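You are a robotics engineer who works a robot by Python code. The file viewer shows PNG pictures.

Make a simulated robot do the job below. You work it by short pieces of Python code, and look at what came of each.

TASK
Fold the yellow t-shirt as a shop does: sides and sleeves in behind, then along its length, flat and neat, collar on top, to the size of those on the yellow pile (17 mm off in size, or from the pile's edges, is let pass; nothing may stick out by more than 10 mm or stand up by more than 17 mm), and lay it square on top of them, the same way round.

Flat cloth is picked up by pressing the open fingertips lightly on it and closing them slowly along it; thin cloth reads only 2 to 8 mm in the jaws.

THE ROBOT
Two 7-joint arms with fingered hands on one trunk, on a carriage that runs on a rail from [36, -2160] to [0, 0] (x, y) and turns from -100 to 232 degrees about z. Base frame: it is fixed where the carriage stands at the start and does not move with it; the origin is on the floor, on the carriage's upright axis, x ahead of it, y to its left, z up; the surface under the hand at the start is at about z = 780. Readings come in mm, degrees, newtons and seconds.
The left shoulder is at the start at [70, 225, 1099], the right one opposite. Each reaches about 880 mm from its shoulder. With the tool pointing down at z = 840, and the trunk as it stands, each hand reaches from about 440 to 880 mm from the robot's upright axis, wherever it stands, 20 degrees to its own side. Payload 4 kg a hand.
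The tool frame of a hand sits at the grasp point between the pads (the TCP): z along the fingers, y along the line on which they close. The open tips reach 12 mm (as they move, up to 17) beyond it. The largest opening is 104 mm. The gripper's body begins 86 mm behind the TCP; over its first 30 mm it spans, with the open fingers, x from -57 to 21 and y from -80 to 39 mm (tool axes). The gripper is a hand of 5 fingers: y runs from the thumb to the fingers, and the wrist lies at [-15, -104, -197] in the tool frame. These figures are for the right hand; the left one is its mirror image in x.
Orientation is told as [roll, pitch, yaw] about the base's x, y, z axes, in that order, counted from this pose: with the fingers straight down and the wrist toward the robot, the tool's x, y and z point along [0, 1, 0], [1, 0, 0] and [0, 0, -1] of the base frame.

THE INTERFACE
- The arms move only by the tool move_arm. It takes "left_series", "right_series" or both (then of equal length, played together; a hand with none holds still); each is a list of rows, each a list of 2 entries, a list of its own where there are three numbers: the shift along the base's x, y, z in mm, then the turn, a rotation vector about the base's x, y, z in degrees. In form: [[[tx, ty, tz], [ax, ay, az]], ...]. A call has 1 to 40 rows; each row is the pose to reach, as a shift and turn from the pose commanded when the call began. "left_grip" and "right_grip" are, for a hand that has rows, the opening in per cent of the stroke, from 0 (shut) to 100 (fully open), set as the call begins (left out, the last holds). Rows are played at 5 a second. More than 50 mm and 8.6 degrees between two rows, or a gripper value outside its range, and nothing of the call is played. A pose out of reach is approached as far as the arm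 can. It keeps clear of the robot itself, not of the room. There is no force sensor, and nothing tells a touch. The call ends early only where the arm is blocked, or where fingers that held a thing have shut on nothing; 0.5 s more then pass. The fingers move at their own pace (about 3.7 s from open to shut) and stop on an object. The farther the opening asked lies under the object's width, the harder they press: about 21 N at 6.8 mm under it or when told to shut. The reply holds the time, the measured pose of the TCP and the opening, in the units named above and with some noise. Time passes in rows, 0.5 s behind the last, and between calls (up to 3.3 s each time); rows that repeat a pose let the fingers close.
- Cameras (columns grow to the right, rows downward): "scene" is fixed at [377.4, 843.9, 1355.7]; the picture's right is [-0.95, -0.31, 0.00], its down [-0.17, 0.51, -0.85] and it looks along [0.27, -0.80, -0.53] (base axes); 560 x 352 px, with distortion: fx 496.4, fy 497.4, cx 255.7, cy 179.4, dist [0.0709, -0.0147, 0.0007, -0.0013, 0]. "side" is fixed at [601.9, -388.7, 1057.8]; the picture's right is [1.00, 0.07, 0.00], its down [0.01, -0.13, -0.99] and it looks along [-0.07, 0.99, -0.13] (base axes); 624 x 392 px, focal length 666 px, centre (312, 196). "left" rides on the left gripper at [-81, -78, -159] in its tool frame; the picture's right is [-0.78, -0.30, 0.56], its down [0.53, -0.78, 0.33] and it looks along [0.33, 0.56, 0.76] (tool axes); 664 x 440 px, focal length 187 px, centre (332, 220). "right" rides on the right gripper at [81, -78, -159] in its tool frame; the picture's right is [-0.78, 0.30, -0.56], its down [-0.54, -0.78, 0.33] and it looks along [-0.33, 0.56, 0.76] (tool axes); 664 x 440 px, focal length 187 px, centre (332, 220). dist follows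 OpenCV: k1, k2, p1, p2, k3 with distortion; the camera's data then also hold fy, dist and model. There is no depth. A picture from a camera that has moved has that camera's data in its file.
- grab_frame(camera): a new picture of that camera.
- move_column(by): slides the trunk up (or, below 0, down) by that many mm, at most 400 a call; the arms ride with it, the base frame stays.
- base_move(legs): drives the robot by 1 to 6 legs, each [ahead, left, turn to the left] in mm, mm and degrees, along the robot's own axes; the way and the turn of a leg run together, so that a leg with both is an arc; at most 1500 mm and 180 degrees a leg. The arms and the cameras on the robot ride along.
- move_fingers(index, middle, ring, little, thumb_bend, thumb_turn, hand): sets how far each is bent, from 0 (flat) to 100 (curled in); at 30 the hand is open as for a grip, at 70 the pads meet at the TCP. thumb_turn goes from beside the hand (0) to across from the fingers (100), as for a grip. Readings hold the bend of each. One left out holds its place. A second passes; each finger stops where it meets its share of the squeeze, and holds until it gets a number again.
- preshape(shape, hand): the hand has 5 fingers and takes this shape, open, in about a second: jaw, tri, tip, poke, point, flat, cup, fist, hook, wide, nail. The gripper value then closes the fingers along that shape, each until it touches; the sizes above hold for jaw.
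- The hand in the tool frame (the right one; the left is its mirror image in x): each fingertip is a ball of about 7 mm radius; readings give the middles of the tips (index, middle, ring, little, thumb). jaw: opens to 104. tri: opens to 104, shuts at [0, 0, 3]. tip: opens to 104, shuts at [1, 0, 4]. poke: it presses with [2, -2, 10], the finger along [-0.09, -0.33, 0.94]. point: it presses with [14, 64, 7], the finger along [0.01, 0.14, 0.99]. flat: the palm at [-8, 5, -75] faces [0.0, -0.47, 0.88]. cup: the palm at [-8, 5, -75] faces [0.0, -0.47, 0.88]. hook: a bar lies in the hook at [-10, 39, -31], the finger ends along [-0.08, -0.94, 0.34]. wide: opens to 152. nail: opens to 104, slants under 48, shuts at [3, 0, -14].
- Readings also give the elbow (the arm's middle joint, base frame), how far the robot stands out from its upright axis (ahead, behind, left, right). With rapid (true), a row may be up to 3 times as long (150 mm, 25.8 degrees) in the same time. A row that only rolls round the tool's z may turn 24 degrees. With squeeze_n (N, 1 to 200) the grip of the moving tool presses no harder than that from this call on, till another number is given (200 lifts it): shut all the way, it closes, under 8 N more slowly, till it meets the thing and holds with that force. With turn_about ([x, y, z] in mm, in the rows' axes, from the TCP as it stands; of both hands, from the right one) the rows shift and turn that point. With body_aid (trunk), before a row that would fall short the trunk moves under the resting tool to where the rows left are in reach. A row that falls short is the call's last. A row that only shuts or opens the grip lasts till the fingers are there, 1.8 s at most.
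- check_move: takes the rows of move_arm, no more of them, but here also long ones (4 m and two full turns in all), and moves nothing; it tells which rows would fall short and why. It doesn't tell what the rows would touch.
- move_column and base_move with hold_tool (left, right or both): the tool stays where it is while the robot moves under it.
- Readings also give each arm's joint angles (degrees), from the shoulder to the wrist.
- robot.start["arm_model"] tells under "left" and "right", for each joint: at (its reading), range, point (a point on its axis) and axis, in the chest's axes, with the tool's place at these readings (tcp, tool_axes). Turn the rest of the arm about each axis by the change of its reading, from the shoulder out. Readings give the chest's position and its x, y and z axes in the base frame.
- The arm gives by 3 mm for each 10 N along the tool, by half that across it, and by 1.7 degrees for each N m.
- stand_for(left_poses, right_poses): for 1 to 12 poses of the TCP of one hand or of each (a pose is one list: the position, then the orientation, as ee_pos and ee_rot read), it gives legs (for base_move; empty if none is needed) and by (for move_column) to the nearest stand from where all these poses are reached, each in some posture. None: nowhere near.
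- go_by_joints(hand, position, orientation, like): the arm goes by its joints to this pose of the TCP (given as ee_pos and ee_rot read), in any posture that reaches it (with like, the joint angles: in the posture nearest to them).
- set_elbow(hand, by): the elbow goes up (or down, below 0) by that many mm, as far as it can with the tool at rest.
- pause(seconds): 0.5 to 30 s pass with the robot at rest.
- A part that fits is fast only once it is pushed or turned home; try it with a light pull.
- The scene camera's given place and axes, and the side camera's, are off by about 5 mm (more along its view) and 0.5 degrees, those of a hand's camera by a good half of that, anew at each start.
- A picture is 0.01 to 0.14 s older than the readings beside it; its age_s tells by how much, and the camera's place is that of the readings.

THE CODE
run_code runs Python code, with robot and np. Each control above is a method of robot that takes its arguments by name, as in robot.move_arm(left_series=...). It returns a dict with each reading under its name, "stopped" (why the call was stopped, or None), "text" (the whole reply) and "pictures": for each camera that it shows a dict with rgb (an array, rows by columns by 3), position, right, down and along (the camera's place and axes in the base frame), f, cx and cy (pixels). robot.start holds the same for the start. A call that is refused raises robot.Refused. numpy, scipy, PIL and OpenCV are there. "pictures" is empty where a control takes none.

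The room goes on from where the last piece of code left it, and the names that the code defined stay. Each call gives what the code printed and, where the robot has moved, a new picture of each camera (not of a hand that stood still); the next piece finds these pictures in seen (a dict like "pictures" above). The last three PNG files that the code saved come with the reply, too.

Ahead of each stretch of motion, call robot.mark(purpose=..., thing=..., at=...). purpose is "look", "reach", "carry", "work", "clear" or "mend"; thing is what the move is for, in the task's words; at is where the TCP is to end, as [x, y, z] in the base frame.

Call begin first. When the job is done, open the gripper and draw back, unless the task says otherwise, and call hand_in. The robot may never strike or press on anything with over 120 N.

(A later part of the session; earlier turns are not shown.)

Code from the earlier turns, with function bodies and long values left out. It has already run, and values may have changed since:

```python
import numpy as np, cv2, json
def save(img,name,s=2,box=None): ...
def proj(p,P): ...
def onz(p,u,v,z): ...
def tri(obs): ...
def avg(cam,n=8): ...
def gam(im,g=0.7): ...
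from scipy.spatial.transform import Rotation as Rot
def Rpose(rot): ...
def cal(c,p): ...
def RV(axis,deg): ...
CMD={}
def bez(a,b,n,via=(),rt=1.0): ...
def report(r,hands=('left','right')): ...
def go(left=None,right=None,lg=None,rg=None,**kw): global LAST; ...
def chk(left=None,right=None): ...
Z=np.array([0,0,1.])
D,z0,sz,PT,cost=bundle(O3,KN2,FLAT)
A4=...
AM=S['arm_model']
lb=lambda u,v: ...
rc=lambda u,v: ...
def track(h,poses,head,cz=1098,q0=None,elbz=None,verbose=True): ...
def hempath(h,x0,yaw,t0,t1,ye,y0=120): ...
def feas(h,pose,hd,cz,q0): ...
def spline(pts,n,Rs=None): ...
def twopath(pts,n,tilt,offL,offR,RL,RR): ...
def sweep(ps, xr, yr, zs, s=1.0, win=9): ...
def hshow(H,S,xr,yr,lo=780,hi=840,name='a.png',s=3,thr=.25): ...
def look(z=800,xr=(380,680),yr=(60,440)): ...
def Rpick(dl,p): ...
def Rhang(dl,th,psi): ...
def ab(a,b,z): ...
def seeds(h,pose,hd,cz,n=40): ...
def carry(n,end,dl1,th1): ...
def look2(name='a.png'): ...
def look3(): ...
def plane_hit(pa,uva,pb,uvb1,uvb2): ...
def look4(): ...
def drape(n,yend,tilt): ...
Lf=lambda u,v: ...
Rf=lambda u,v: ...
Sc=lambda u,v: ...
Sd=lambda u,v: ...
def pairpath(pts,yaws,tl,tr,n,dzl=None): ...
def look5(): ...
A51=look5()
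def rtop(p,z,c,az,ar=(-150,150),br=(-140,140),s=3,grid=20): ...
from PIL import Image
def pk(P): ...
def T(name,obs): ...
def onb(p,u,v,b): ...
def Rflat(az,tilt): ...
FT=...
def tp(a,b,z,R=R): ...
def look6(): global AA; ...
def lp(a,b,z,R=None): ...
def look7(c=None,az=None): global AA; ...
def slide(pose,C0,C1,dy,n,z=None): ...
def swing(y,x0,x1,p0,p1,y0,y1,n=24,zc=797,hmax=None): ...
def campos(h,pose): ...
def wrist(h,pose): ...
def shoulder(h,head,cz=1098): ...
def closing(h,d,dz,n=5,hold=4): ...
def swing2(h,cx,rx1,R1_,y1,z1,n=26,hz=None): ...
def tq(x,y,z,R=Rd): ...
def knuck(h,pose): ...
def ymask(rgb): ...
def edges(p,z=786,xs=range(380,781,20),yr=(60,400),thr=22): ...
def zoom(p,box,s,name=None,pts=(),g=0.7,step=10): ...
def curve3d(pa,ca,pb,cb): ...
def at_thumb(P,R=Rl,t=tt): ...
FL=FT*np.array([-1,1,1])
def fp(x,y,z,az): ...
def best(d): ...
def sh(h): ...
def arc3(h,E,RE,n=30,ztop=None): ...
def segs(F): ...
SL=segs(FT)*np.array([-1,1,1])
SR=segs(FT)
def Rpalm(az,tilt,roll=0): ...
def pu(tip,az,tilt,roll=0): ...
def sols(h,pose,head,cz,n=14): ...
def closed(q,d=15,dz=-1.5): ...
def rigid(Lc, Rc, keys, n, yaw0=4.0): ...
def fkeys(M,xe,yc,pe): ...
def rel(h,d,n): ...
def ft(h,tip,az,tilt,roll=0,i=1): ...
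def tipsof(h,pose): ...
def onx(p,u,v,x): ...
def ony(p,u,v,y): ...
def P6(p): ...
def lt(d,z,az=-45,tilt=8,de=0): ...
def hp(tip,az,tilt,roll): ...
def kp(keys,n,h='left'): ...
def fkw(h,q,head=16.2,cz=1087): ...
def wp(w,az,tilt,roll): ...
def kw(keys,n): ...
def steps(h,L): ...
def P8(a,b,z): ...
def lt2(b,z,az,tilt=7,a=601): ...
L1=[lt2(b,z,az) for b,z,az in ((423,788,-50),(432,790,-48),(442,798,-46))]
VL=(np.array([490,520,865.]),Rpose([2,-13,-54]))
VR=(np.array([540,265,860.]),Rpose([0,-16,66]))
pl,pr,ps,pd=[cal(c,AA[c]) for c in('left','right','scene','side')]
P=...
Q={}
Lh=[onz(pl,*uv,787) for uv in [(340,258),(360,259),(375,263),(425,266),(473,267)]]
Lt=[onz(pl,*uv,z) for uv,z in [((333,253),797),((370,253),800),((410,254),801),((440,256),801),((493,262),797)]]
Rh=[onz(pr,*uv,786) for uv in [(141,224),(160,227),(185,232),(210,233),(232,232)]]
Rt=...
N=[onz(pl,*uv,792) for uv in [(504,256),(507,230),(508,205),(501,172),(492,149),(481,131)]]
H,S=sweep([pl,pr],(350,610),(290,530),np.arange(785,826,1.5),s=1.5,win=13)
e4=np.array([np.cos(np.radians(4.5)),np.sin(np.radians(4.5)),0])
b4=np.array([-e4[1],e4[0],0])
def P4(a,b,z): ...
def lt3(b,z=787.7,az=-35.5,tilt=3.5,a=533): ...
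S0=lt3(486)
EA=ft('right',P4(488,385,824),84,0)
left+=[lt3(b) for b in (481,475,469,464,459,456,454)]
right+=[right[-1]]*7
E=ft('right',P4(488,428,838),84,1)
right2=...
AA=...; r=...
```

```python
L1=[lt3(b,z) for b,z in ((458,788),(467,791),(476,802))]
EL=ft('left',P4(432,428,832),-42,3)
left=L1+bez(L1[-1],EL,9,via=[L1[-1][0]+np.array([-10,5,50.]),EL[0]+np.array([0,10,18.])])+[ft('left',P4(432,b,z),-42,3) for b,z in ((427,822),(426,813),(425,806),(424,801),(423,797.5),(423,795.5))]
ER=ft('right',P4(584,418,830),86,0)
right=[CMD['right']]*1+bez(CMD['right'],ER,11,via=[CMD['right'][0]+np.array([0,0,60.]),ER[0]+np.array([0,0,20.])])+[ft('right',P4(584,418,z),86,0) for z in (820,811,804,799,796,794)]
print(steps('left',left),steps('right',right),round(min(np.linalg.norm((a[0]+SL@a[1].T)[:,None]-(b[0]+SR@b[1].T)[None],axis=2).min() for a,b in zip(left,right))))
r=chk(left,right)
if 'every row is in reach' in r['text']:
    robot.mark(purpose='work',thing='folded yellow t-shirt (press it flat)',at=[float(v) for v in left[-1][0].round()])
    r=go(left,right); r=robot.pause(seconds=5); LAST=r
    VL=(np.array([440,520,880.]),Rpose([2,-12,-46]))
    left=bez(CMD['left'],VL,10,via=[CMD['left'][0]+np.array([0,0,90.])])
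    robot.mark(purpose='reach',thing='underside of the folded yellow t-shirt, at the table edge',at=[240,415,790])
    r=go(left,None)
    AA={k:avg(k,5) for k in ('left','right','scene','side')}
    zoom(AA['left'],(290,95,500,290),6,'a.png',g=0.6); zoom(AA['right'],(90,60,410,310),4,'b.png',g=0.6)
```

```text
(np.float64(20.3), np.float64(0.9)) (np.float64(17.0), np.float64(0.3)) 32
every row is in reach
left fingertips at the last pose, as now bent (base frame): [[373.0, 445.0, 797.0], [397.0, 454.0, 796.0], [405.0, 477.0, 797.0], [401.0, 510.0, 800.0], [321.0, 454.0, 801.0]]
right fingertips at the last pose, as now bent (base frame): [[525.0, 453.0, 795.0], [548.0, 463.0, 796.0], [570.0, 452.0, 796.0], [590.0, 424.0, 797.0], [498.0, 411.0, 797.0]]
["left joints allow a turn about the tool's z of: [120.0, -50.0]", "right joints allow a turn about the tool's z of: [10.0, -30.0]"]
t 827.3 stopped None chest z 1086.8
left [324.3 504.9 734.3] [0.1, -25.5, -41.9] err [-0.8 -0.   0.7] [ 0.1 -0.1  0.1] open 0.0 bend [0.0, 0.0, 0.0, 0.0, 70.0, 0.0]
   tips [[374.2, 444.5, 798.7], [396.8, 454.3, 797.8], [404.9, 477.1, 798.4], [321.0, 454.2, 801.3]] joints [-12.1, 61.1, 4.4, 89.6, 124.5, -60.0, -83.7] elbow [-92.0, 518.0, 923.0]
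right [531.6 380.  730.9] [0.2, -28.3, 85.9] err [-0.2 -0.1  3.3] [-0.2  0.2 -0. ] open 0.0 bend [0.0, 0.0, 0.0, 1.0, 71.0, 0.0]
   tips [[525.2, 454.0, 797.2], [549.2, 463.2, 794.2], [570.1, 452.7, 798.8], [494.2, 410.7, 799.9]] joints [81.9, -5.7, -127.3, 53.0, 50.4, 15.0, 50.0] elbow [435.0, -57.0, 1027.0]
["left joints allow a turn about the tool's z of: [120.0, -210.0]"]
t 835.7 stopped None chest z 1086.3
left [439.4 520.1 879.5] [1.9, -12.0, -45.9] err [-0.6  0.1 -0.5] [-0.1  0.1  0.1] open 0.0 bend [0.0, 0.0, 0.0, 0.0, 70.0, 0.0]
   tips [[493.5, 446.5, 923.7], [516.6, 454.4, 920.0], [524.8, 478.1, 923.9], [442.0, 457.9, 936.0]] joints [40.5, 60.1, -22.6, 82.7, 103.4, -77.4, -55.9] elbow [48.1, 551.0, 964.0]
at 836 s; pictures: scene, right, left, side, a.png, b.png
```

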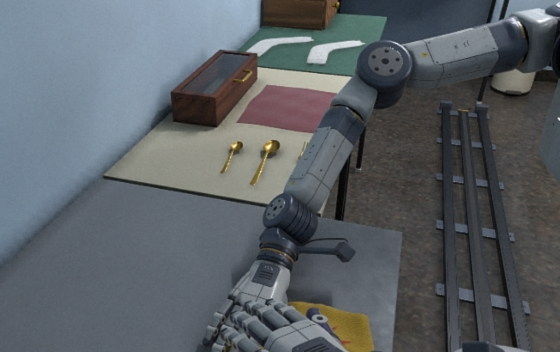

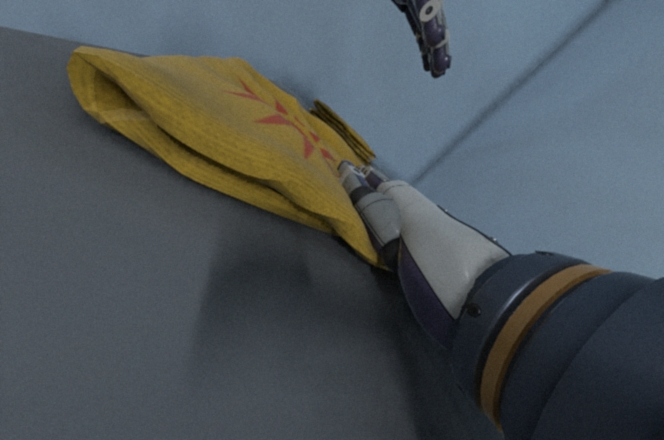

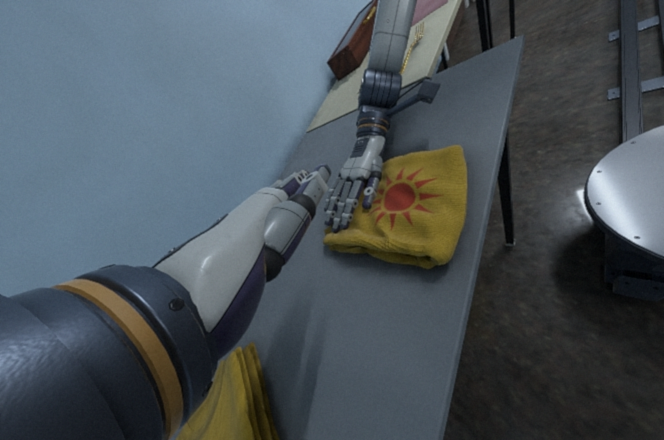

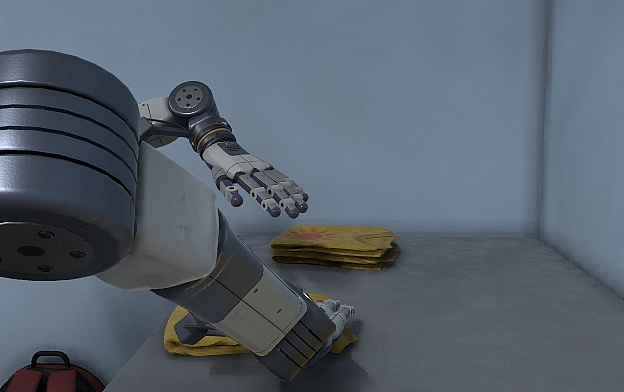

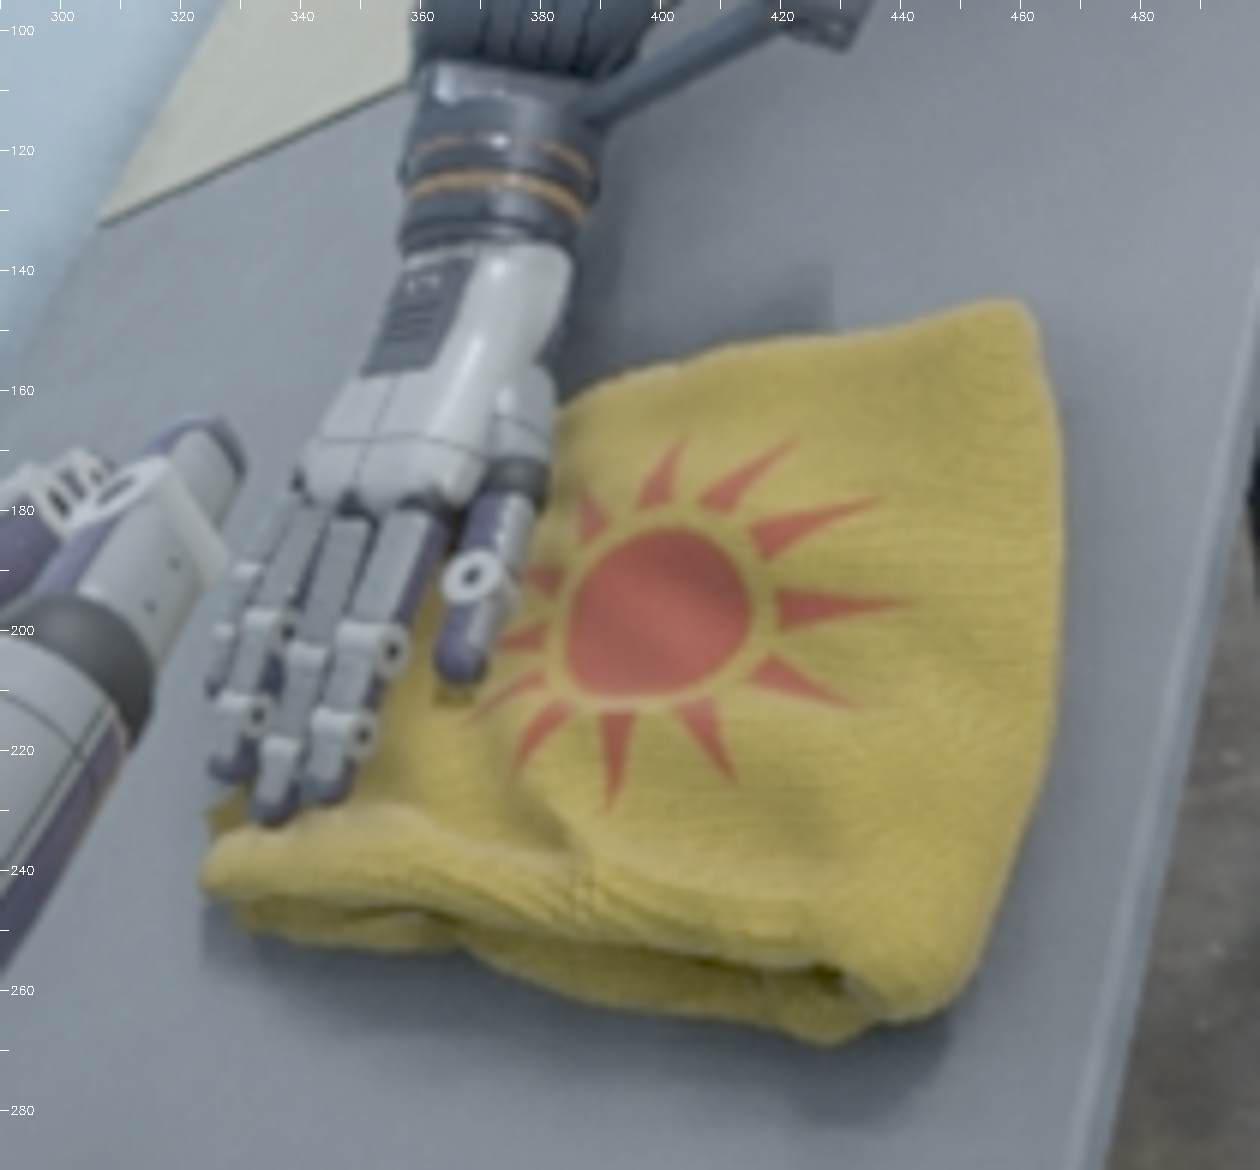

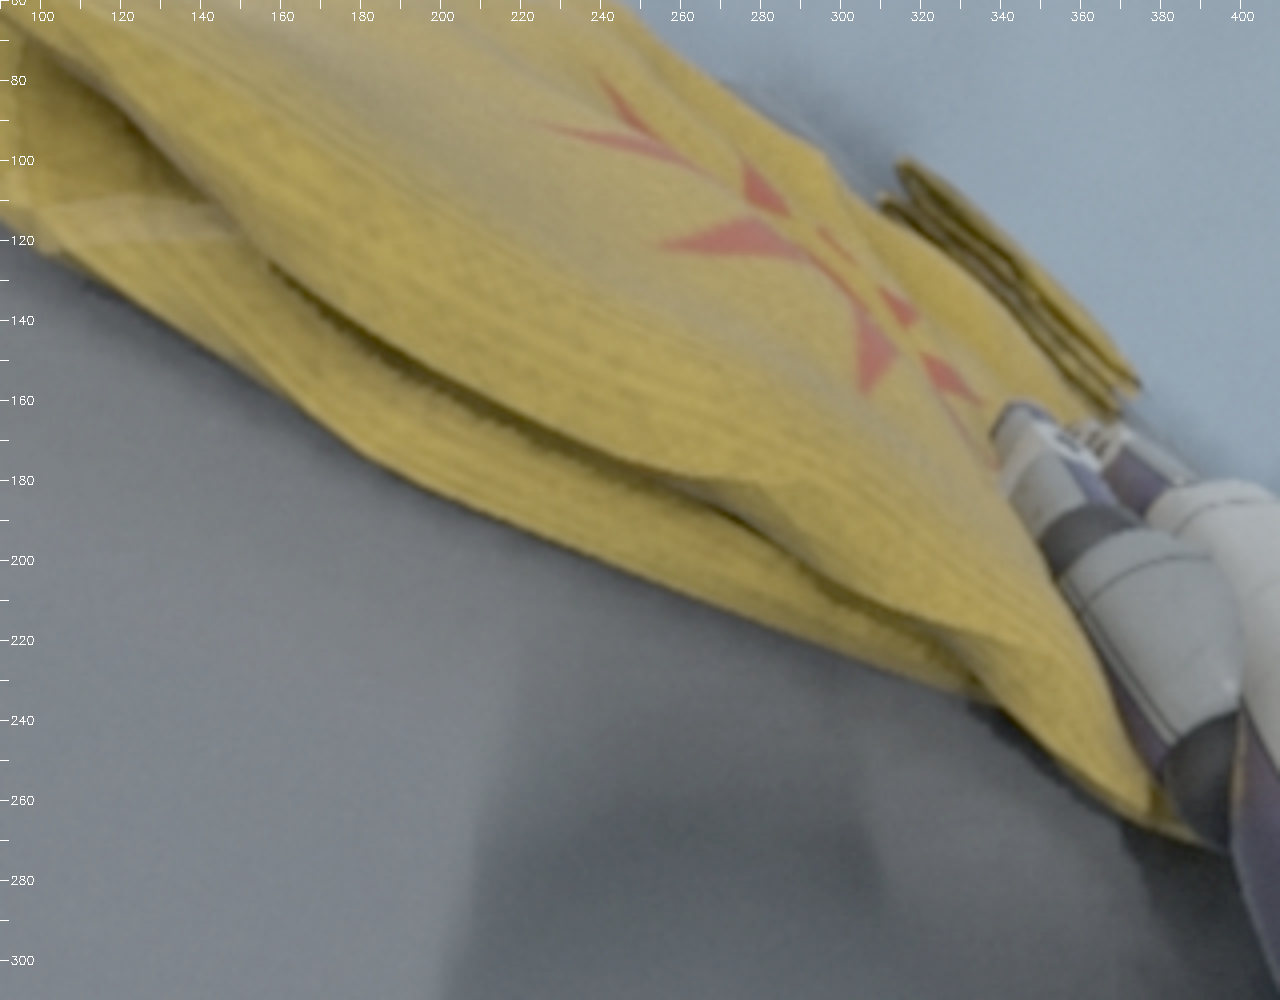

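```python
pl,pr,ps,pd=[cal(c,AA[c]) for c in('left','right','scene','side')]
Lh=[onz(pl,*uv,787) for uv in [(331,249),(350,253),(366,253),(390,262),(415,265),(428,269)]]
Lt=[onz(pl,*uv,z) for uv,z in [((324,243),798),((360,246),803),((390,252),800),((420,256),801),((440,266),797)]]
Rh=[onz(pr,*uv,783.5) for uv in [(101,123),(150,152),(185,177),(250,204),(330,234)]]
Rt=[onz(pl,*uv,z) for uv,z in [((457,145),801),((435,151),803),((410,153),804),((390,159),803)]]+[onz(pr,370,263,783),onz(pd,338,353,782)]
N=[onz(pl,*uv,792) for uv in [(450,260),(460,235),(466,210),(467,180),(463,152)]]
for ang in (3,4.5,6):
    A2=RV(Z,-ang); f=lambda L:[(A2@p)[:2].round().astype(int).tolist() for p in L]
    print('ang',ang,'\n Lh',f(Lh),'\n Lt',f(Lt),'\n Rh',f(Rh),'\n Rt',f(Rt),'\n N',f(N))
print(onz(pd,200,355,783))
print('edge',[onz(pl,*uv,781).round() for uv in [(497,140),(483,210),(470,280)]])
```

```text
ang 3 
 Lh [[573, 468], [528, 467], [498, 462], [457, 466], [425, 463], [409, 464]] 
 Lt [[584, 463], [501, 457], [454, 457], [416, 455], [395, 460]] 
 Rh [[408, 288], [422, 286], [434, 283], [456, 286], [500, 296]] 
 Rt [[406, 291], [432, 296], [470, 290], [505, 293], [531, 290], [594, 297]] 
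 N [[388, 450], [384, 420], [383, 388], [388, 345], [399, 297]]
ang 4.5 
 Lh [[585, 453], [540, 453], [510, 448], [469, 454], [437, 452], [421, 453]] 
 Lt [[596, 448], [513, 444], [466, 445], [428, 444], [407, 450]] 
 Rh [[415, 277], [429, 275], [441, 271], [464, 274], [508, 283]] 
 Rt [[413, 280], [439, 284], [477, 278], [512, 280], [538, 276], [602, 281]] 
 N [[400, 440], [395, 410], [393, 378], [397, 334], [407, 286]]
ang 6 
 Lh [[596, 438], [552, 439], [522, 435], [481, 442], [448, 440], [433, 442]] 
 Lt [[607, 432], [524, 430], [477, 432], [439, 432], [419, 439]] 
 Rh [[422, 266], [436, 264], [448, 260], [471, 262], [515, 270]] 
 Rt [[420, 269], [447, 273], [484, 265], [519, 266], [545, 262], [609, 265]] 
 N [[411, 429], [405, 399], [403, 367], [406, 324], [414, 275]]
[424.19657481 309.25794197 783.        ]
edge [array([352., 294., 781.]), array([349., 400., 781.]), array([346., 483., 781.])]
at 836 s; pictures: none, as the robot has not moved
```

```python
cands=[]
def scan(n,v,d=0):
    if isinstance(v,dict):
        if 'rgb' in v and 'position' in v: cands.append((n,v))
        elif d<2:
            for k,w in v.items(): scan(n+'.'+str(k),w,d+1)
for n,v in list(globals().items()):
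    if not n.startswith('_') and n not in('cands',): scan(n,v)
scan('start',robot.start)
C=np.array([556,816,820.]); seenp=set()
for n,v in cands:
    try:
        uv=np.array([proj(v,ab(a,b,820)) for a in (318,538) for b in (800,975)])
    except Exception as e: continue
    h,w=v['rgb'].shape[:2]
    if np.isfinite(uv).all() and (uv[:,0]>0).all() and (uv[:,0]<w).all() and (uv[:,1]>0).all() and (uv[:,1]<h).all():
        key=tuple(np.round(v['position'],-1))
        if key in seenp: continue
        seenp.add(key)
        d=np.array(v['position'])-C
        print(n,np.round(v['position']),'dist',round(np.linalg.norm(d)),'elev',round(np.degrees(np.arcsin(d[2]/np.linalg.norm(d)))),uv.mean(0).round())
print(PT)
```

```text
seen.right [440. 242. 835.] dist 586 elev 1 [347. 127.]
seen.side [ 602. -389. 1058.] dist 1229 elev 11 [334. 237.]
P0.left [ 310.  401. 1172.] dist 597 elev 36 [266. 275.]
A0.right [ 436.  207. 1002.] dist 647 elev 16 [258.  69.]
A1.left [ 156.  661. 1002.] dist 466 elev 23 [254. 269.]
A3.left [282. 319. 973.] dist 588 elev 15 [225. 151.]
cL [ 399.  341. 1027.] dist 542 elev 23 [198. 330.]
cR [ 433.   80. 1020.] dist 772 elev 15 [371.  64.]
A6.left [475. 332. 961.] dist 511 elev 16 [251. 120.]
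A7.left [530. 302. 960.] dist 533 elev 15 [234. 139.]
A8.left [581. 275. 963.] dist 561 elev 15 [220. 157.]
B.right [ 487.   87. 1160.] dist 807 elev 25 [361. 117.]
A12.right [ 566.   95. 1010.] dist 745 elev 15 [406.  99.]
A13.right [516.  59. 971.] dist 773 elev 11 [408.  72.]
A14.right [362.  72. 843.] dist 769 elev 2 [395.  52.]
A17.left [446. 337. 962.] dist 512 elev 16 [144. 351.]
A17.right [448.  84. 954.] dist 752 elev 10 [393.  49.]
A18.left [ 428.  343. 1014.] dist 527 elev 22 [185. 337.]
A18.right [ 480.   90. 1020.] dist 757 elev 15 [377.  63.]
A19.left [385. 343. 978.] dist 527 elev 17 [155. 304.]
A19.right [484. 340. 956.] dist 501 elev 16 [385.  82.]
A20.left [327. 344. 975.] dist 547 elev 16 [154. 275.]
A21.left [ 347.  417. 1018.] dist 492 elev 24 [198. 267.]
A21.right [ 490.  402. 1005.] dist 459 elev 24 [360. 112.]
A22.left [324. 420. 972.] dist 483 elev 18 [171. 256.]
A22.right [490. 397. 955.] dist 445 elev 18 [378.  90.]
A23.left [ 450.   29. 1021.] dist 819 elev 14 [219. 151.]
A23.right [ 507.   42. 1022.] dist 801 elev 15 [431. 134.]
A24.left [ 452.  -26. 1018.] dist 872 elev 13 [213. 151.]
A24.right [ 506.   -9. 1020.] dist 850 elev 14 [435. 131.]
A25.left [ 450.   61. 1135.] dist 825 elev 22 [214. 147.]
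A25.right [ 520.   78. 1135.] dist 804 elev 23 [436. 128.]
A28.left [ 481.  143. 1011.] dist 703 elev 16 [231. 149.]
A28.right [ 537.  150. 1012.] dist 693 elev 16 [423. 133.]
C.right [534. -23. 904.] dist 843 elev 6 [329. 188.]
A29.left [478. 244. 980.] dist 599 elev 16 [195. 102.]
A29.right [539. 253. 979.] dist 585 elev 16 [456.  84.]
A30.right [ 652.  166. 1060.] dist 700 elev 20 [377. 101.]
A36.left [316.  -4. 966.] dist 867 elev 10 [137. 371.]
A45.right [543. -89. 992.] dist 922 elev 11 [329. 142.]
A46.right [575. -60. 908.] dist 880 elev 6 [345. 208.]
A47.right [578. -17. 902.] dist 838 elev 6 [360. 220.]
A48.right [534. -22. 908.] dist 843 elev 6 [329. 189.]
A51.right [ 493.  243. 1056.] dist 623 elev 22 [507. 211.]
A52.right [ 423.  263. 1038.] dist 609 elev 21 [406. 207.]
A60.left [ 386.  316. 1089.] dist 593 elev 27 [213. 339.]
{'cfl': array([878.66802877, 336.95750563, 785.55048229]), 'cfu': array([944.22486894, 420.75749762, 784.72940294]), 'cnl': array([473.87501788, 378.42237334, 785.23566798]), 'cnu': array([426.25032339, 476.82756293, 783.79271255]), 'hem_far': array([815.08160285,  96.6805644 , 783.51342121]), 'hem_near': array([486.89159242, 130.52825433, 783.37637689]), 'neck_far': array([750.30097728, 551.75704831, 784.14650094]), 'neck_near': array([641.18618769, 562.96354509, 784.40905465]), 'p_cfar': array([674.34293509, 856.19149706, 811.41128568]), 'p_cnear': array([658.12661843, 753.33749489, 813.74221771]), 'p_foldfar': array([468.33123131, 912.54272659, 818.48051313]), 'p_foldnear': array([443.03944311, 743.44067698, 816.91178002]), 'p_hemnear': array([636.24465141, 706.03033323, 783.38568932]), 'p_shfar': array([652.60893902, 889.7585603 , 822.12852499]), 'p_shnear': array([631.57822626, 721.67600125, 814.12918063]), 'pit_far': array([843.32786676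, 354.3926405 , 783.84101983]), 'pit_near': array([511.24714867, 390.07065839, 783.6681908 ]), 'sh_far': array([830.25781505, 502.4563249 , 784.03179012]), 'sh_near': array([553.31855718, 532.96400561, 783.53627212]), 'sun': array([506.68650642, 829.6397759 , 816.19664402])}
at 836 s; pictures: none, as the robot has not moved
```

```python
import inspect
print(FT,FL,SL,SR)
AA={c:cal(c,avg(c,6)) for c in ('scene','side','left','right')}
save(gam(AA['scene']['rgb']),'a.png',2); save(gam(AA['side']['rgb']),'b.png',2)
Image.fromarray(np.concatenate([gam(AA['left']['rgb']),gam(AA['right']['rgb'])],1).astype(np.uint8)).save('c.png')
```

```text
[[ 12.2  96.4 -24.9]
 [-11.8 105.  -18.5]
 [-33.7  97.2 -24.5]
 [-54.   74.8 -37.4]
 [ 41.3  55.2 -46.9]] [[-12.2  96.4 -24.9]
 [ 11.8 105.  -18.5]
 [ 33.7  97.2 -24.5]
 [ 54.   74.8 -37.4]
 [-41.3  55.2 -46.9]] [[-12.2         96.4        -24.9       ]
 [ 11.8        105.         -18.5       ]
 [ 33.7         97.2        -24.5       ]
 [ 54.          74.8        -37.4       ]
 [-41.3         55.2        -46.9       ]
 [-11.79333333  84.5        -31.08333333]
 [ 11.40666667  91.66666667 -25.75      ]
 [ 32.57666667  85.16666667 -30.75      ]
 [ 52.2         66.5        -41.5       ]
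 [-38.58333333  46.         -52.08333333]
 [-11.38666667  72.6        -37.26666667]
 [ 11.01333333  78.33333333 -33.        ]
 [ 31.45333333  73.13333333 -37.        ]
 [ 50.4         58.2        -45.6       ]
 [-35.86666667  36.8        -57.26666667]
 [-10.98        60.7        -43.45      ]
 [ 10.62        65.         -40.25      ]
 [ 30.33        61.1        -43.25      ]
 [ 48.6         49.9        -49.7       ]
 [-33.15        27.6        -62.45      ]
 [-10.57333333  48.8        -49.63333333]
 [ 10.22666667  51.66666667 -47.5       ]
 [ 29.20666667  49.06666667 -49.5       ]
 [ 46.8         41.6        -53.8       ]
 [-30.43333333  18.4        -67.63333333]
 [-10.16666667  36.9        -55.81666667]
 [  9.83333333  38.33333333 -54.75      ]
 [ 28.08333333  37.03333333 -55.75      ]
 [ 45.          33.3        -57.9       ]
 [-27.71666667   9.2        -72.81666667]
 [ -9.76        25.         -62.        ]
 [  9.44        25.         -62.        ]
 [ 26.96        25.         -62.        ]
 [ 43.2         25.         -62.        ]
 [-25.           0.         -78.        ]] [[ 12.2         96.4        -24.9       ]
 [-11.8        105.         -18.5       ]
 [-33.7         97.2        -24.5       ]
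 [-54.          74.8        -37.4       ]
 [ 41.3         55.2        -46.9       ]
 [ 11.79333333  84.5        -31.08333333]
 [-11.40666667  91.66666667 -25.75      ]
 [-32.57666667  85.16666667 -30.75      ]
 [-52.2         66.5        -41.5       ]
 [ 38.58333333  46.         -52.08333333]
 [ 11.38666667  72.6        -37.26666667]
 [-11.01333333  78.33333333 -33.        ]
 [-31.45333333  73.13333333 -37.        ]
 [-50.4         58.2        -45.6       ]
 [ 35.86666667  36.8        -57.26666667]
 [ 10.98        60.7        -43.45      ]
 [-10.62        65.         -40.25      ]
 [-30.33        61.1        -43.25      ]
 [-48.6         49.9        -49.7       ]
 [ 33.15        27.6        -62.45      ]
 [ 10.57333333  48.8        -49.63333333]
 [-10.22666667  51.66666667 -47.5       ]
 [-29.20666667  49.06666667 -49.5       ]
 [-46.8         41.6        -53.8       ]
 [ 30.43333333  18.4        -67.63333333]
 [ 10.16666667  36.9        -55.81666667]
 [ -9.83333333  38.33333333 -54.75      ]
 [-28.08333333  37.03333333 -55.75      ]
 [-45.          33.3        -57.9       ]
 [ 27.71666667   9.2        -72.81666667]
 [  9.76        25.         -62.        ]
 [ -9.44        25.         -62.        ]
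 [-26.96        25.         -62.        ]
 [-43.2         25.         -62.        ]
 [ 25.           0.         -78.        ]]
at 836 s; pictures: a.png, b.png, c.png
```

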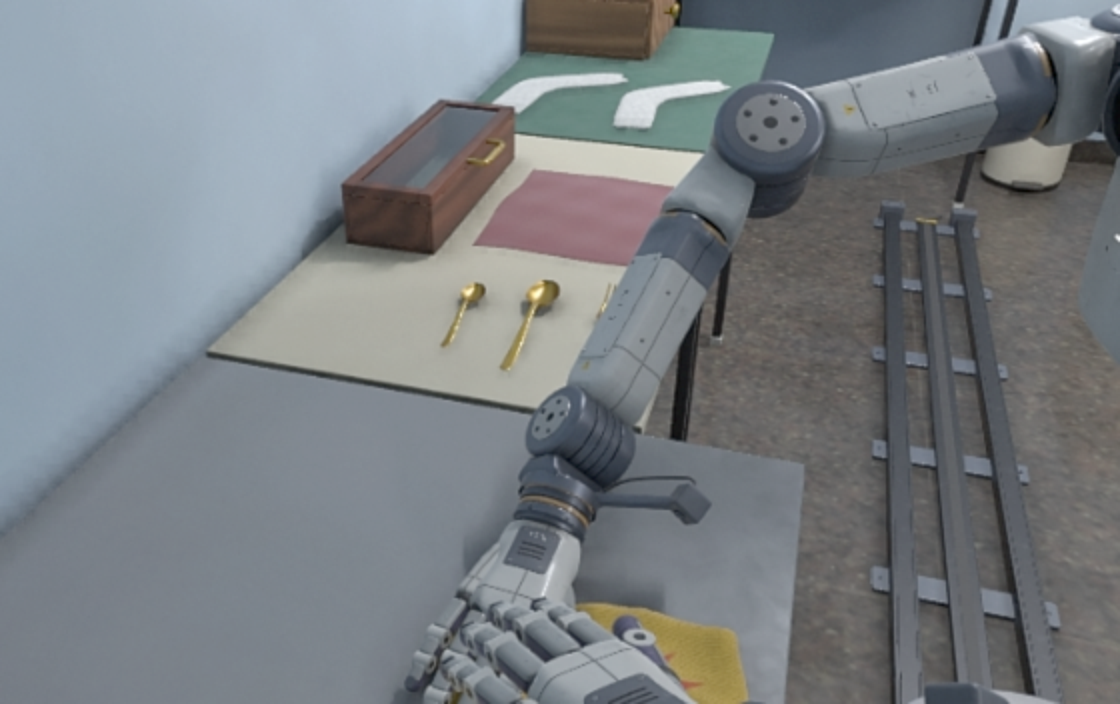

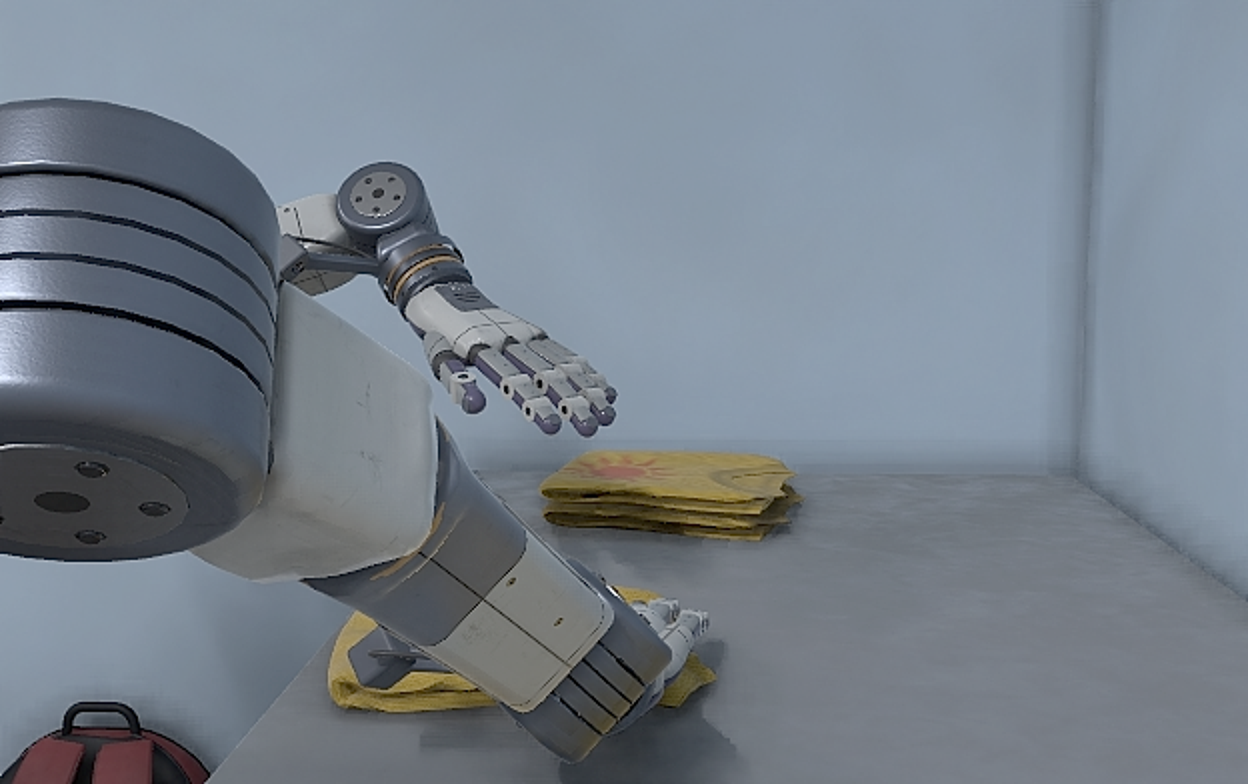

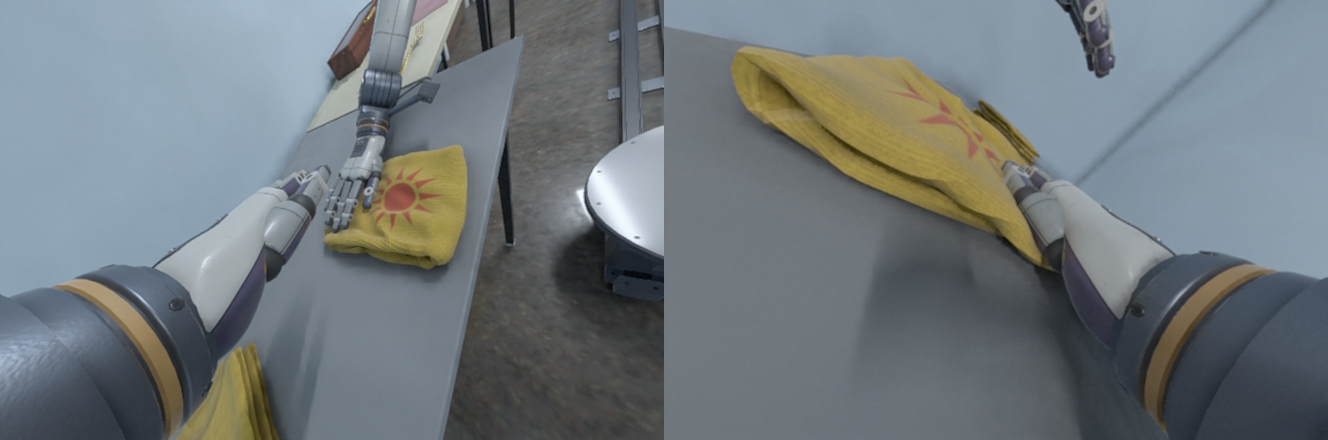

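```python
Mx=CMD['left'][1]@Rflat(0,0).T
a0=Rot.from_matrix(Mx).as_euler('ZYX',degrees=True); w0=wrist('left',CMD['left']); print(a0,w0)
pe=hp((322,425,735),15,6,180); w4=wrist('left',pe); print(w4)
keys=[[0,*w0,*a0],[8,200,640,1050,-25,32,28],[15,70,560,960,5,45,75],[22,40,470,810,25,38,128],[29,50,390,715,20,18,166],[34,*w4,15,6,180]]
LA=kw(keys,34); print(steps('left',LA))
for p in LA[::2]: print(tipsof('left',p)[[1,4,3]].round().tolist(), wrist('left',p).round())
LB=kp([[0,322,425,735,15,6,180],[4,439,425,728,15,10,180],[8,334,425,746,15,10,180],[11,332,425,774,15,0,180]],11)
chk(LA+LB[:6])
o=track('left',LA+LB,16.2,cz=1087,verbose=False)
for i,(q,e,el) in enumerate(o):
    if i>=28: print(i,q.round(),round(e,1),el.round())
print(AM['left']['range'])
```

```text
[-45.00493502  16.48301074   2.04015366] [ 346.66165195  628.33764251 1051.46692975]
[ 58.79636946 351.16191597 706.27237885]
(np.float64(29.2), np.float64(7.0))
[[501.0, 470.0, 912.0], [425.0, 469.0, 928.0], [507.0, 523.0, 928.0]] [ 328.  632. 1051.]
[[472.0, 498.0, 896.0], [395.0, 493.0, 912.0], [475.0, 549.0, 918.0]] [ 292.  637. 1051.]
[[442.0, 529.0, 882.0], [365.0, 518.0, 895.0], [442.0, 576.0, 910.0]] [ 255.  639. 1051.]
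[[409.0, 561.0, 869.0], [334.0, 546.0, 880.0], [408.0, 604.0, 903.0]] [ 218.  640. 1050.]
[[372.0, 592.0, 855.0], [296.0, 573.0, 864.0], [370.0, 630.0, 895.0]] [ 180.  637. 1047.]
[[322.0, 615.0, 824.0], [248.0, 593.0, 831.0], [321.0, 644.0, 871.0]] [ 136.  617. 1026.]
[[272.0, 626.0, 787.0], [198.0, 603.0, 793.0], [273.0, 646.0, 839.0]] [ 95. 588. 994.]
[[242.0, 630.0, 757.0], [167.0, 608.0, 762.0], [245.0, 639.0, 812.0]] [ 70. 560. 960.]
[[231.0, 632.0, 731.0], [155.0, 614.0, 733.0], [235.0, 630.0, 786.0]] [ 57. 535. 921.]
[[224.0, 631.0, 702.0], [147.0, 618.0, 703.0], [229.0, 618.0, 756.0]] [ 47. 508. 874.]
[[225.0, 621.0, 678.0], [147.0, 615.0, 679.0], [230.0, 597.0, 728.0]] [ 41. 482. 829.]
[[240.0, 597.0, 665.0], [162.0, 601.0, 667.0], [242.0, 564.0, 709.0]] [ 40. 458. 793.]
[[262.0, 567.0, 661.0], [186.0, 581.0, 664.0], [259.0, 526.0, 698.0]] [ 43. 433. 759.]
[[284.0, 533.0, 668.0], [210.0, 555.0, 671.0], [274.0, 486.0, 695.0]] [ 46. 410. 730.]
[[300.0, 499.0, 684.0], [228.0, 527.0, 688.0], [285.0, 449.0, 703.0]] [ 50. 390. 715.]
[[311.0, 468.0, 704.0], [240.0, 500.0, 710.0], [292.0, 418.0, 715.0]] [ 53. 373. 710.]
[[319.0, 439.0, 725.0], [249.0, 474.0, 730.0], [297.0, 388.0, 729.0]] [ 57. 358. 707.]
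every row is in reach
left fingertips at the last pose, as now bent (base frame): [[371.0, 445.0, 734.0], [387.0, 427.0, 733.0], [383.0, 402.0, 735.0], [365.0, 374.0, 738.0], [320.0, 461.0, 741.0]]
28 [  51.   67. -136.  111.  -68. -104.  -22.] 0.0 [ 18. 560. 985.]
29 [  51.   65. -137.  112.  -71. -107.  -27.] 0.0 [ 25. 558. 979.]
30 [  51.   64. -137.  112.  -74. -109.  -32.] 0.0 [ 32. 555. 973.]
31 [  50.   62. -137.  112.  -77. -110.  -36.] 0.0 [ 39. 553. 967.]
32 [  50.   61. -138.  112.  -80. -112.  -41.] 0.0 [ 45. 550. 963.]
33 [  50.   60. -138.  112.  -83. -113.  -44.] 0.0 [ 50. 548. 959.]
34 [  54.   57. -135.  111.  -77. -107.  -43.] 0.0 [ 71. 545. 962.]
35 [  57.   55. -133.  109.  -72. -102.  -43.] 0.0 [ 86. 542. 964.]
36 [  59.   54. -131.  108.  -69.  -99.  -43.] 0.0 [ 96. 540. 966.]
37 [  59.   54. -131.  108.  -68.  -98.  -43.] 0.0 [ 99. 540. 967.]
38 [  59.   55. -132.  110.  -70. -100.  -43.] 0.0 [ 91. 543. 968.]
39 [  57.   58. -134.  113.  -74. -103.  -44.] 0.0 [ 72. 549. 971.]
40 [  55.   62. -137.  116.  -78. -105.  -45.] 0.0 [ 52. 554. 976.]
41 [  55.   63. -138.  118.  -81. -106.  -46.] 0.0 [ 42. 557. 980.]
42 [  55.   64. -138.  118.  -82. -107.  -46.] 0.0 [ 41. 557. 981.]
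43 [  54.   62. -138.  116.  -84. -111.  -46.] 0.0 [ 45. 555. 975.]
44 [  52.   61. -137.  114.  -87. -114.  -46.] 0.0 [ 50. 551. 967.]
[[-66.0, 170.0], [-23.0, 147.0], [-147.0, 147.0], [2.0, 144.0], [-164.0, 164.0], [-115.0, 115.0], [-172.0, 172.0]]
at 836 s; pictures: scene, side
```

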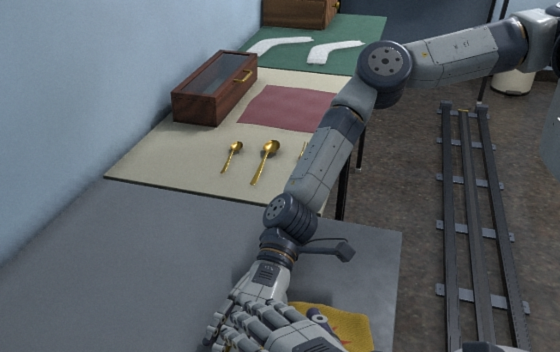

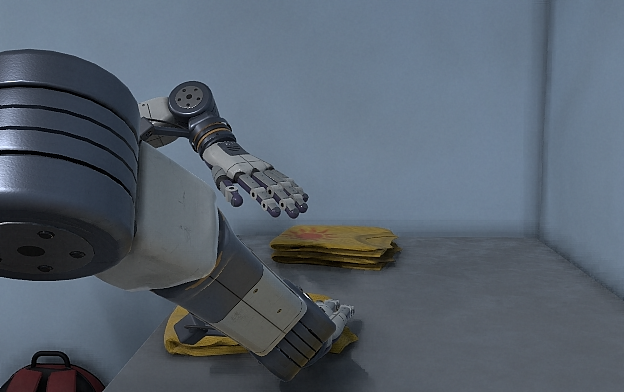

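```python
cands=[]
for k,v in list(globals().items()):
    if isinstance(v,dict):
        for c in ('left','right'):
            p=v.get(c) if c in v else None
            if isinstance(p,dict) and 'rgb' in p and 'along' in p:
                uv=proj(p,np.array([150,750,450.]))
                if np.isfinite(uv).all() and 20<uv[0]<644 and 20<uv[1]<420:
                    rgb=p['rgb'].astype(float); red=((rgb[...,0]>1.5*rgb[...,1])&(rgb[...,0]>1.4*rgb[...,2])&(rgb[...,0]>40))
                    u,vv=uv.astype(int); n=red[max(0,vv-50):vv+50,max(0,u-50):u+50].sum()
                    cands.append((n,k,c,uv.round(),np.round(p['position'])))
cands.sort(key=lambda t:-t[0])
for t in cands[:14]: print(t)
ims=[gam(globals()[k][c]['rgb']) for n,k,c,_,_ in cands[:4]]
Image.fromarray(np.concatenate([np.concatenate(ims[:2],1),np.concatenate(ims[2:4],1)],0).astype(np.uint8)).save('a.png')
```

```text
(np.int64(1058), 'A51', 'right', array([367., 125.]), array([ 493.,  243., 1056.]))
(np.int64(1041), 'A49', 'left', array([630., 257.]), array([365.,  99., 985.]))
(np.int64(1023), 'A48', 'left', array([624., 253.]), array([ 370.,   96., 1003.]))
(np.int64(988), 'A4', 'left', array([409., 311.]), array([509., 324., 974.]))
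(np.int64(981), 'A15', 'right', array([209.,  69.]), array([ 434.,   83., 1022.]))
(np.int64(902), 'A45', 'right', array([210., 150.]), array([543., -89., 992.]))
(np.int64(849), 'A18', 'right', array([222.,  80.]), array([ 480.,   90., 1020.]))
(np.int64(811), 'A3', 'left', array([307., 319.]), array([282., 319., 973.]))
(np.int64(738), 'A17', 'right', array([215.,  40.]), array([448.,  84., 954.]))
(np.int64(724), 'A6', 'left', array([288., 296.]), array([475., 332., 961.]))
(np.int64(690), 'A12', 'right', array([265.,  94.]), array([ 566.,   95., 1010.]))
(np.int64(509), 'A39', 'right', array([200.,  21.]), array([ 228., -427., 1120.]))
(np.int64(473), 'A21', 'right', array([157., 121.]), array([ 490.,  402., 1005.]))
(np.int64(466), 'A34', 'right', array([200.,  21.]), array([ 228., -427., 1120.]))
at 836 s; pictures: a.png
```

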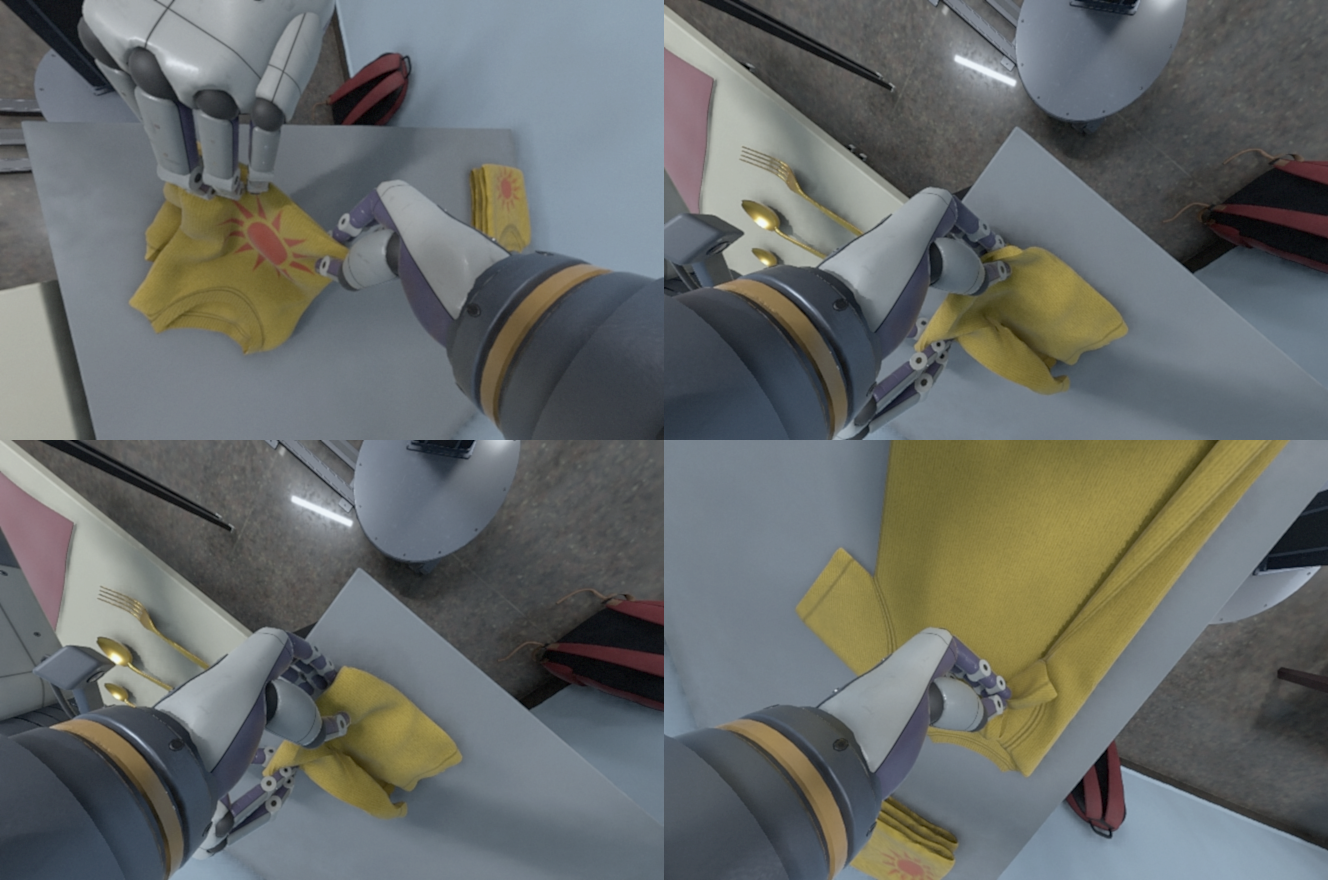

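```python
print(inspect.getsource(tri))
print(tri([(A51['right'],(409,60)),(A4['left'],(1103-664,835-440)),(AA['side'],(50,351))]))
for p in LA[10::2]: print(campos('left',p).round() if campos.__code__.co_argcount==2 else campos(p))
```

```text
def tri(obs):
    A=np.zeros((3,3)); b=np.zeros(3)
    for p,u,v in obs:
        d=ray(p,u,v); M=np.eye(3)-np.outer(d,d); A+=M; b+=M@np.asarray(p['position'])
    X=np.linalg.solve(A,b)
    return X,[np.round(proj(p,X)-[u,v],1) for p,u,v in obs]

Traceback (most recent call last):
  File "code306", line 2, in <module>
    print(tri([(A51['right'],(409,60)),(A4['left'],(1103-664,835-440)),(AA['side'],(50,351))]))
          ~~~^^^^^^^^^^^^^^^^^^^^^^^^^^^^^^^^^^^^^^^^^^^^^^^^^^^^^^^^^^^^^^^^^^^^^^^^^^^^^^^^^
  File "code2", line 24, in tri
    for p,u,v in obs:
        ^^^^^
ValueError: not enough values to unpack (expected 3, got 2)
at 836 s; pictures: none, as the robot has not moved
```

```python
print(tri([(A51['right'],409,60),(A4['left'],1103-664,835-440),(AA['side'],50,351)]))
for p in LA[10::2]: print((p[0]+p[1]@np.array([-81,-78,-159.])).round())
```

```text
(array([-88.05136503, 981.05404778, 519.07732106]), [array([1.8, 2.9]), array([3.4, 0.1]), array([-1.1,  0.2])])
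[104. 571. 936.]
[ 59. 561. 898.]
[ 30. 552. 862.]
[ 16. 547. 823.]
[  5. 543. 782.]
[  1. 539. 748.]
[  7. 533. 725.]
[ 22. 524. 707.]
[ 39. 511. 697.]
[ 52. 495. 700.]
[ 63. 479. 709.]
[ 72. 463. 718.]
at 836 s; pictures: none, as the robot has not moved
```

```python
robot.mark(purpose='reach',thing='underside of the folded yellow t-shirt at the table edge',at=[float(v) for v in LA[-1][0]])
r=go(left=LA)
AA={c:cal(c,avg(c,6)) for c in ('scene','side','left','right')}
save(gam(AA['left']['rgb']),'a.png',2)
```

```text
["left joints allow a turn about the tool's z of: [10.0, -130.0]"]
t 843.6 stopped None chest z 1087.5
left [244.6 417.1 808.9] [179.6, 34.3, 15.1] err [-0.9  0.4 -0.8] [-0.3 -0.3  0.3] open 0.0 bend [0.0, 0.0, 0.0, 0.0, 70.0, 0.0]
   tips [[306.0, 445.5, 733.3], [322.8, 427.4, 733.5], [317.7, 402.6, 734.9], [254.2, 460.7, 737.6]] joints [-39.7, -1.1, 17.9, 111.9, -17.2, 39.5, -151.1] elbow [-190.0, 179.0, 814.0]
at 844 s; pictures: scene, left, side, a.png
```

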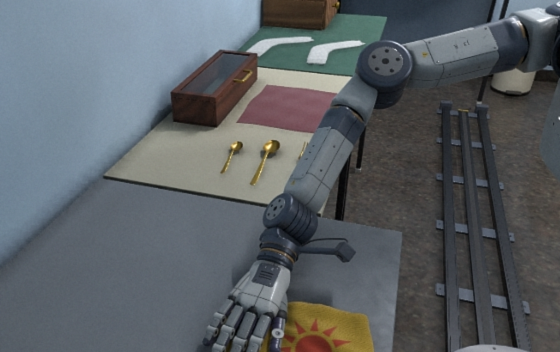

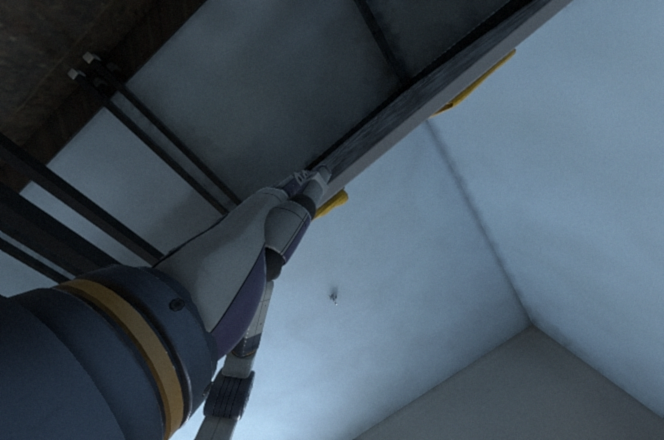

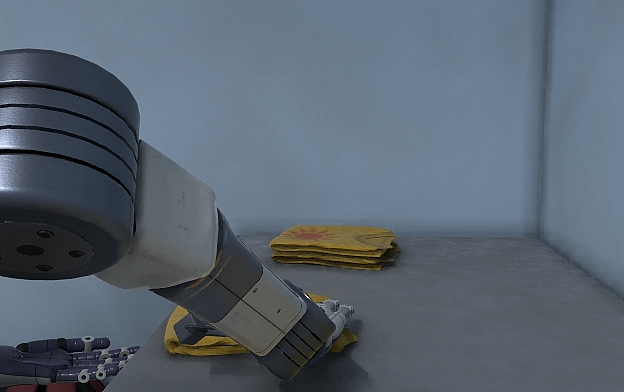

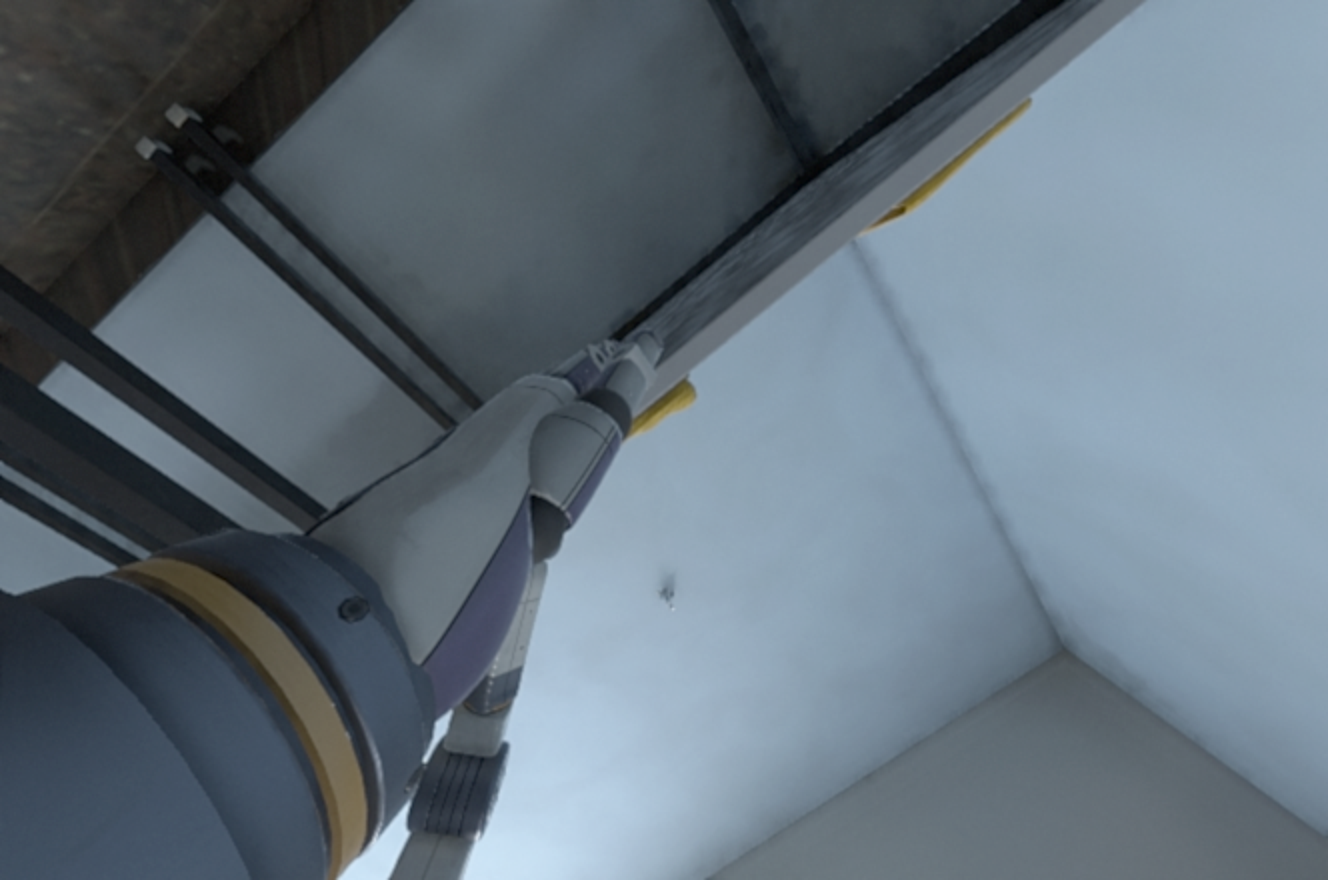

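```python
p=AA['left']; print(p['position'].round())
pts=[np.array([346.5,y,z]) for y in (450,550,650) for z in (781,761)]+[np.array([985,y,761.]) for y in (600,800,1000)]
zoom(p,(290,60,480,230),7,'a.png',pts=pts,g=0.55)
zoom(AA['side'],(0,280,260,392),5,'b.png',g=0.6)
```

```text
[ 75. 454. 719.]
at 844 s; pictures: a.png, b.png
```

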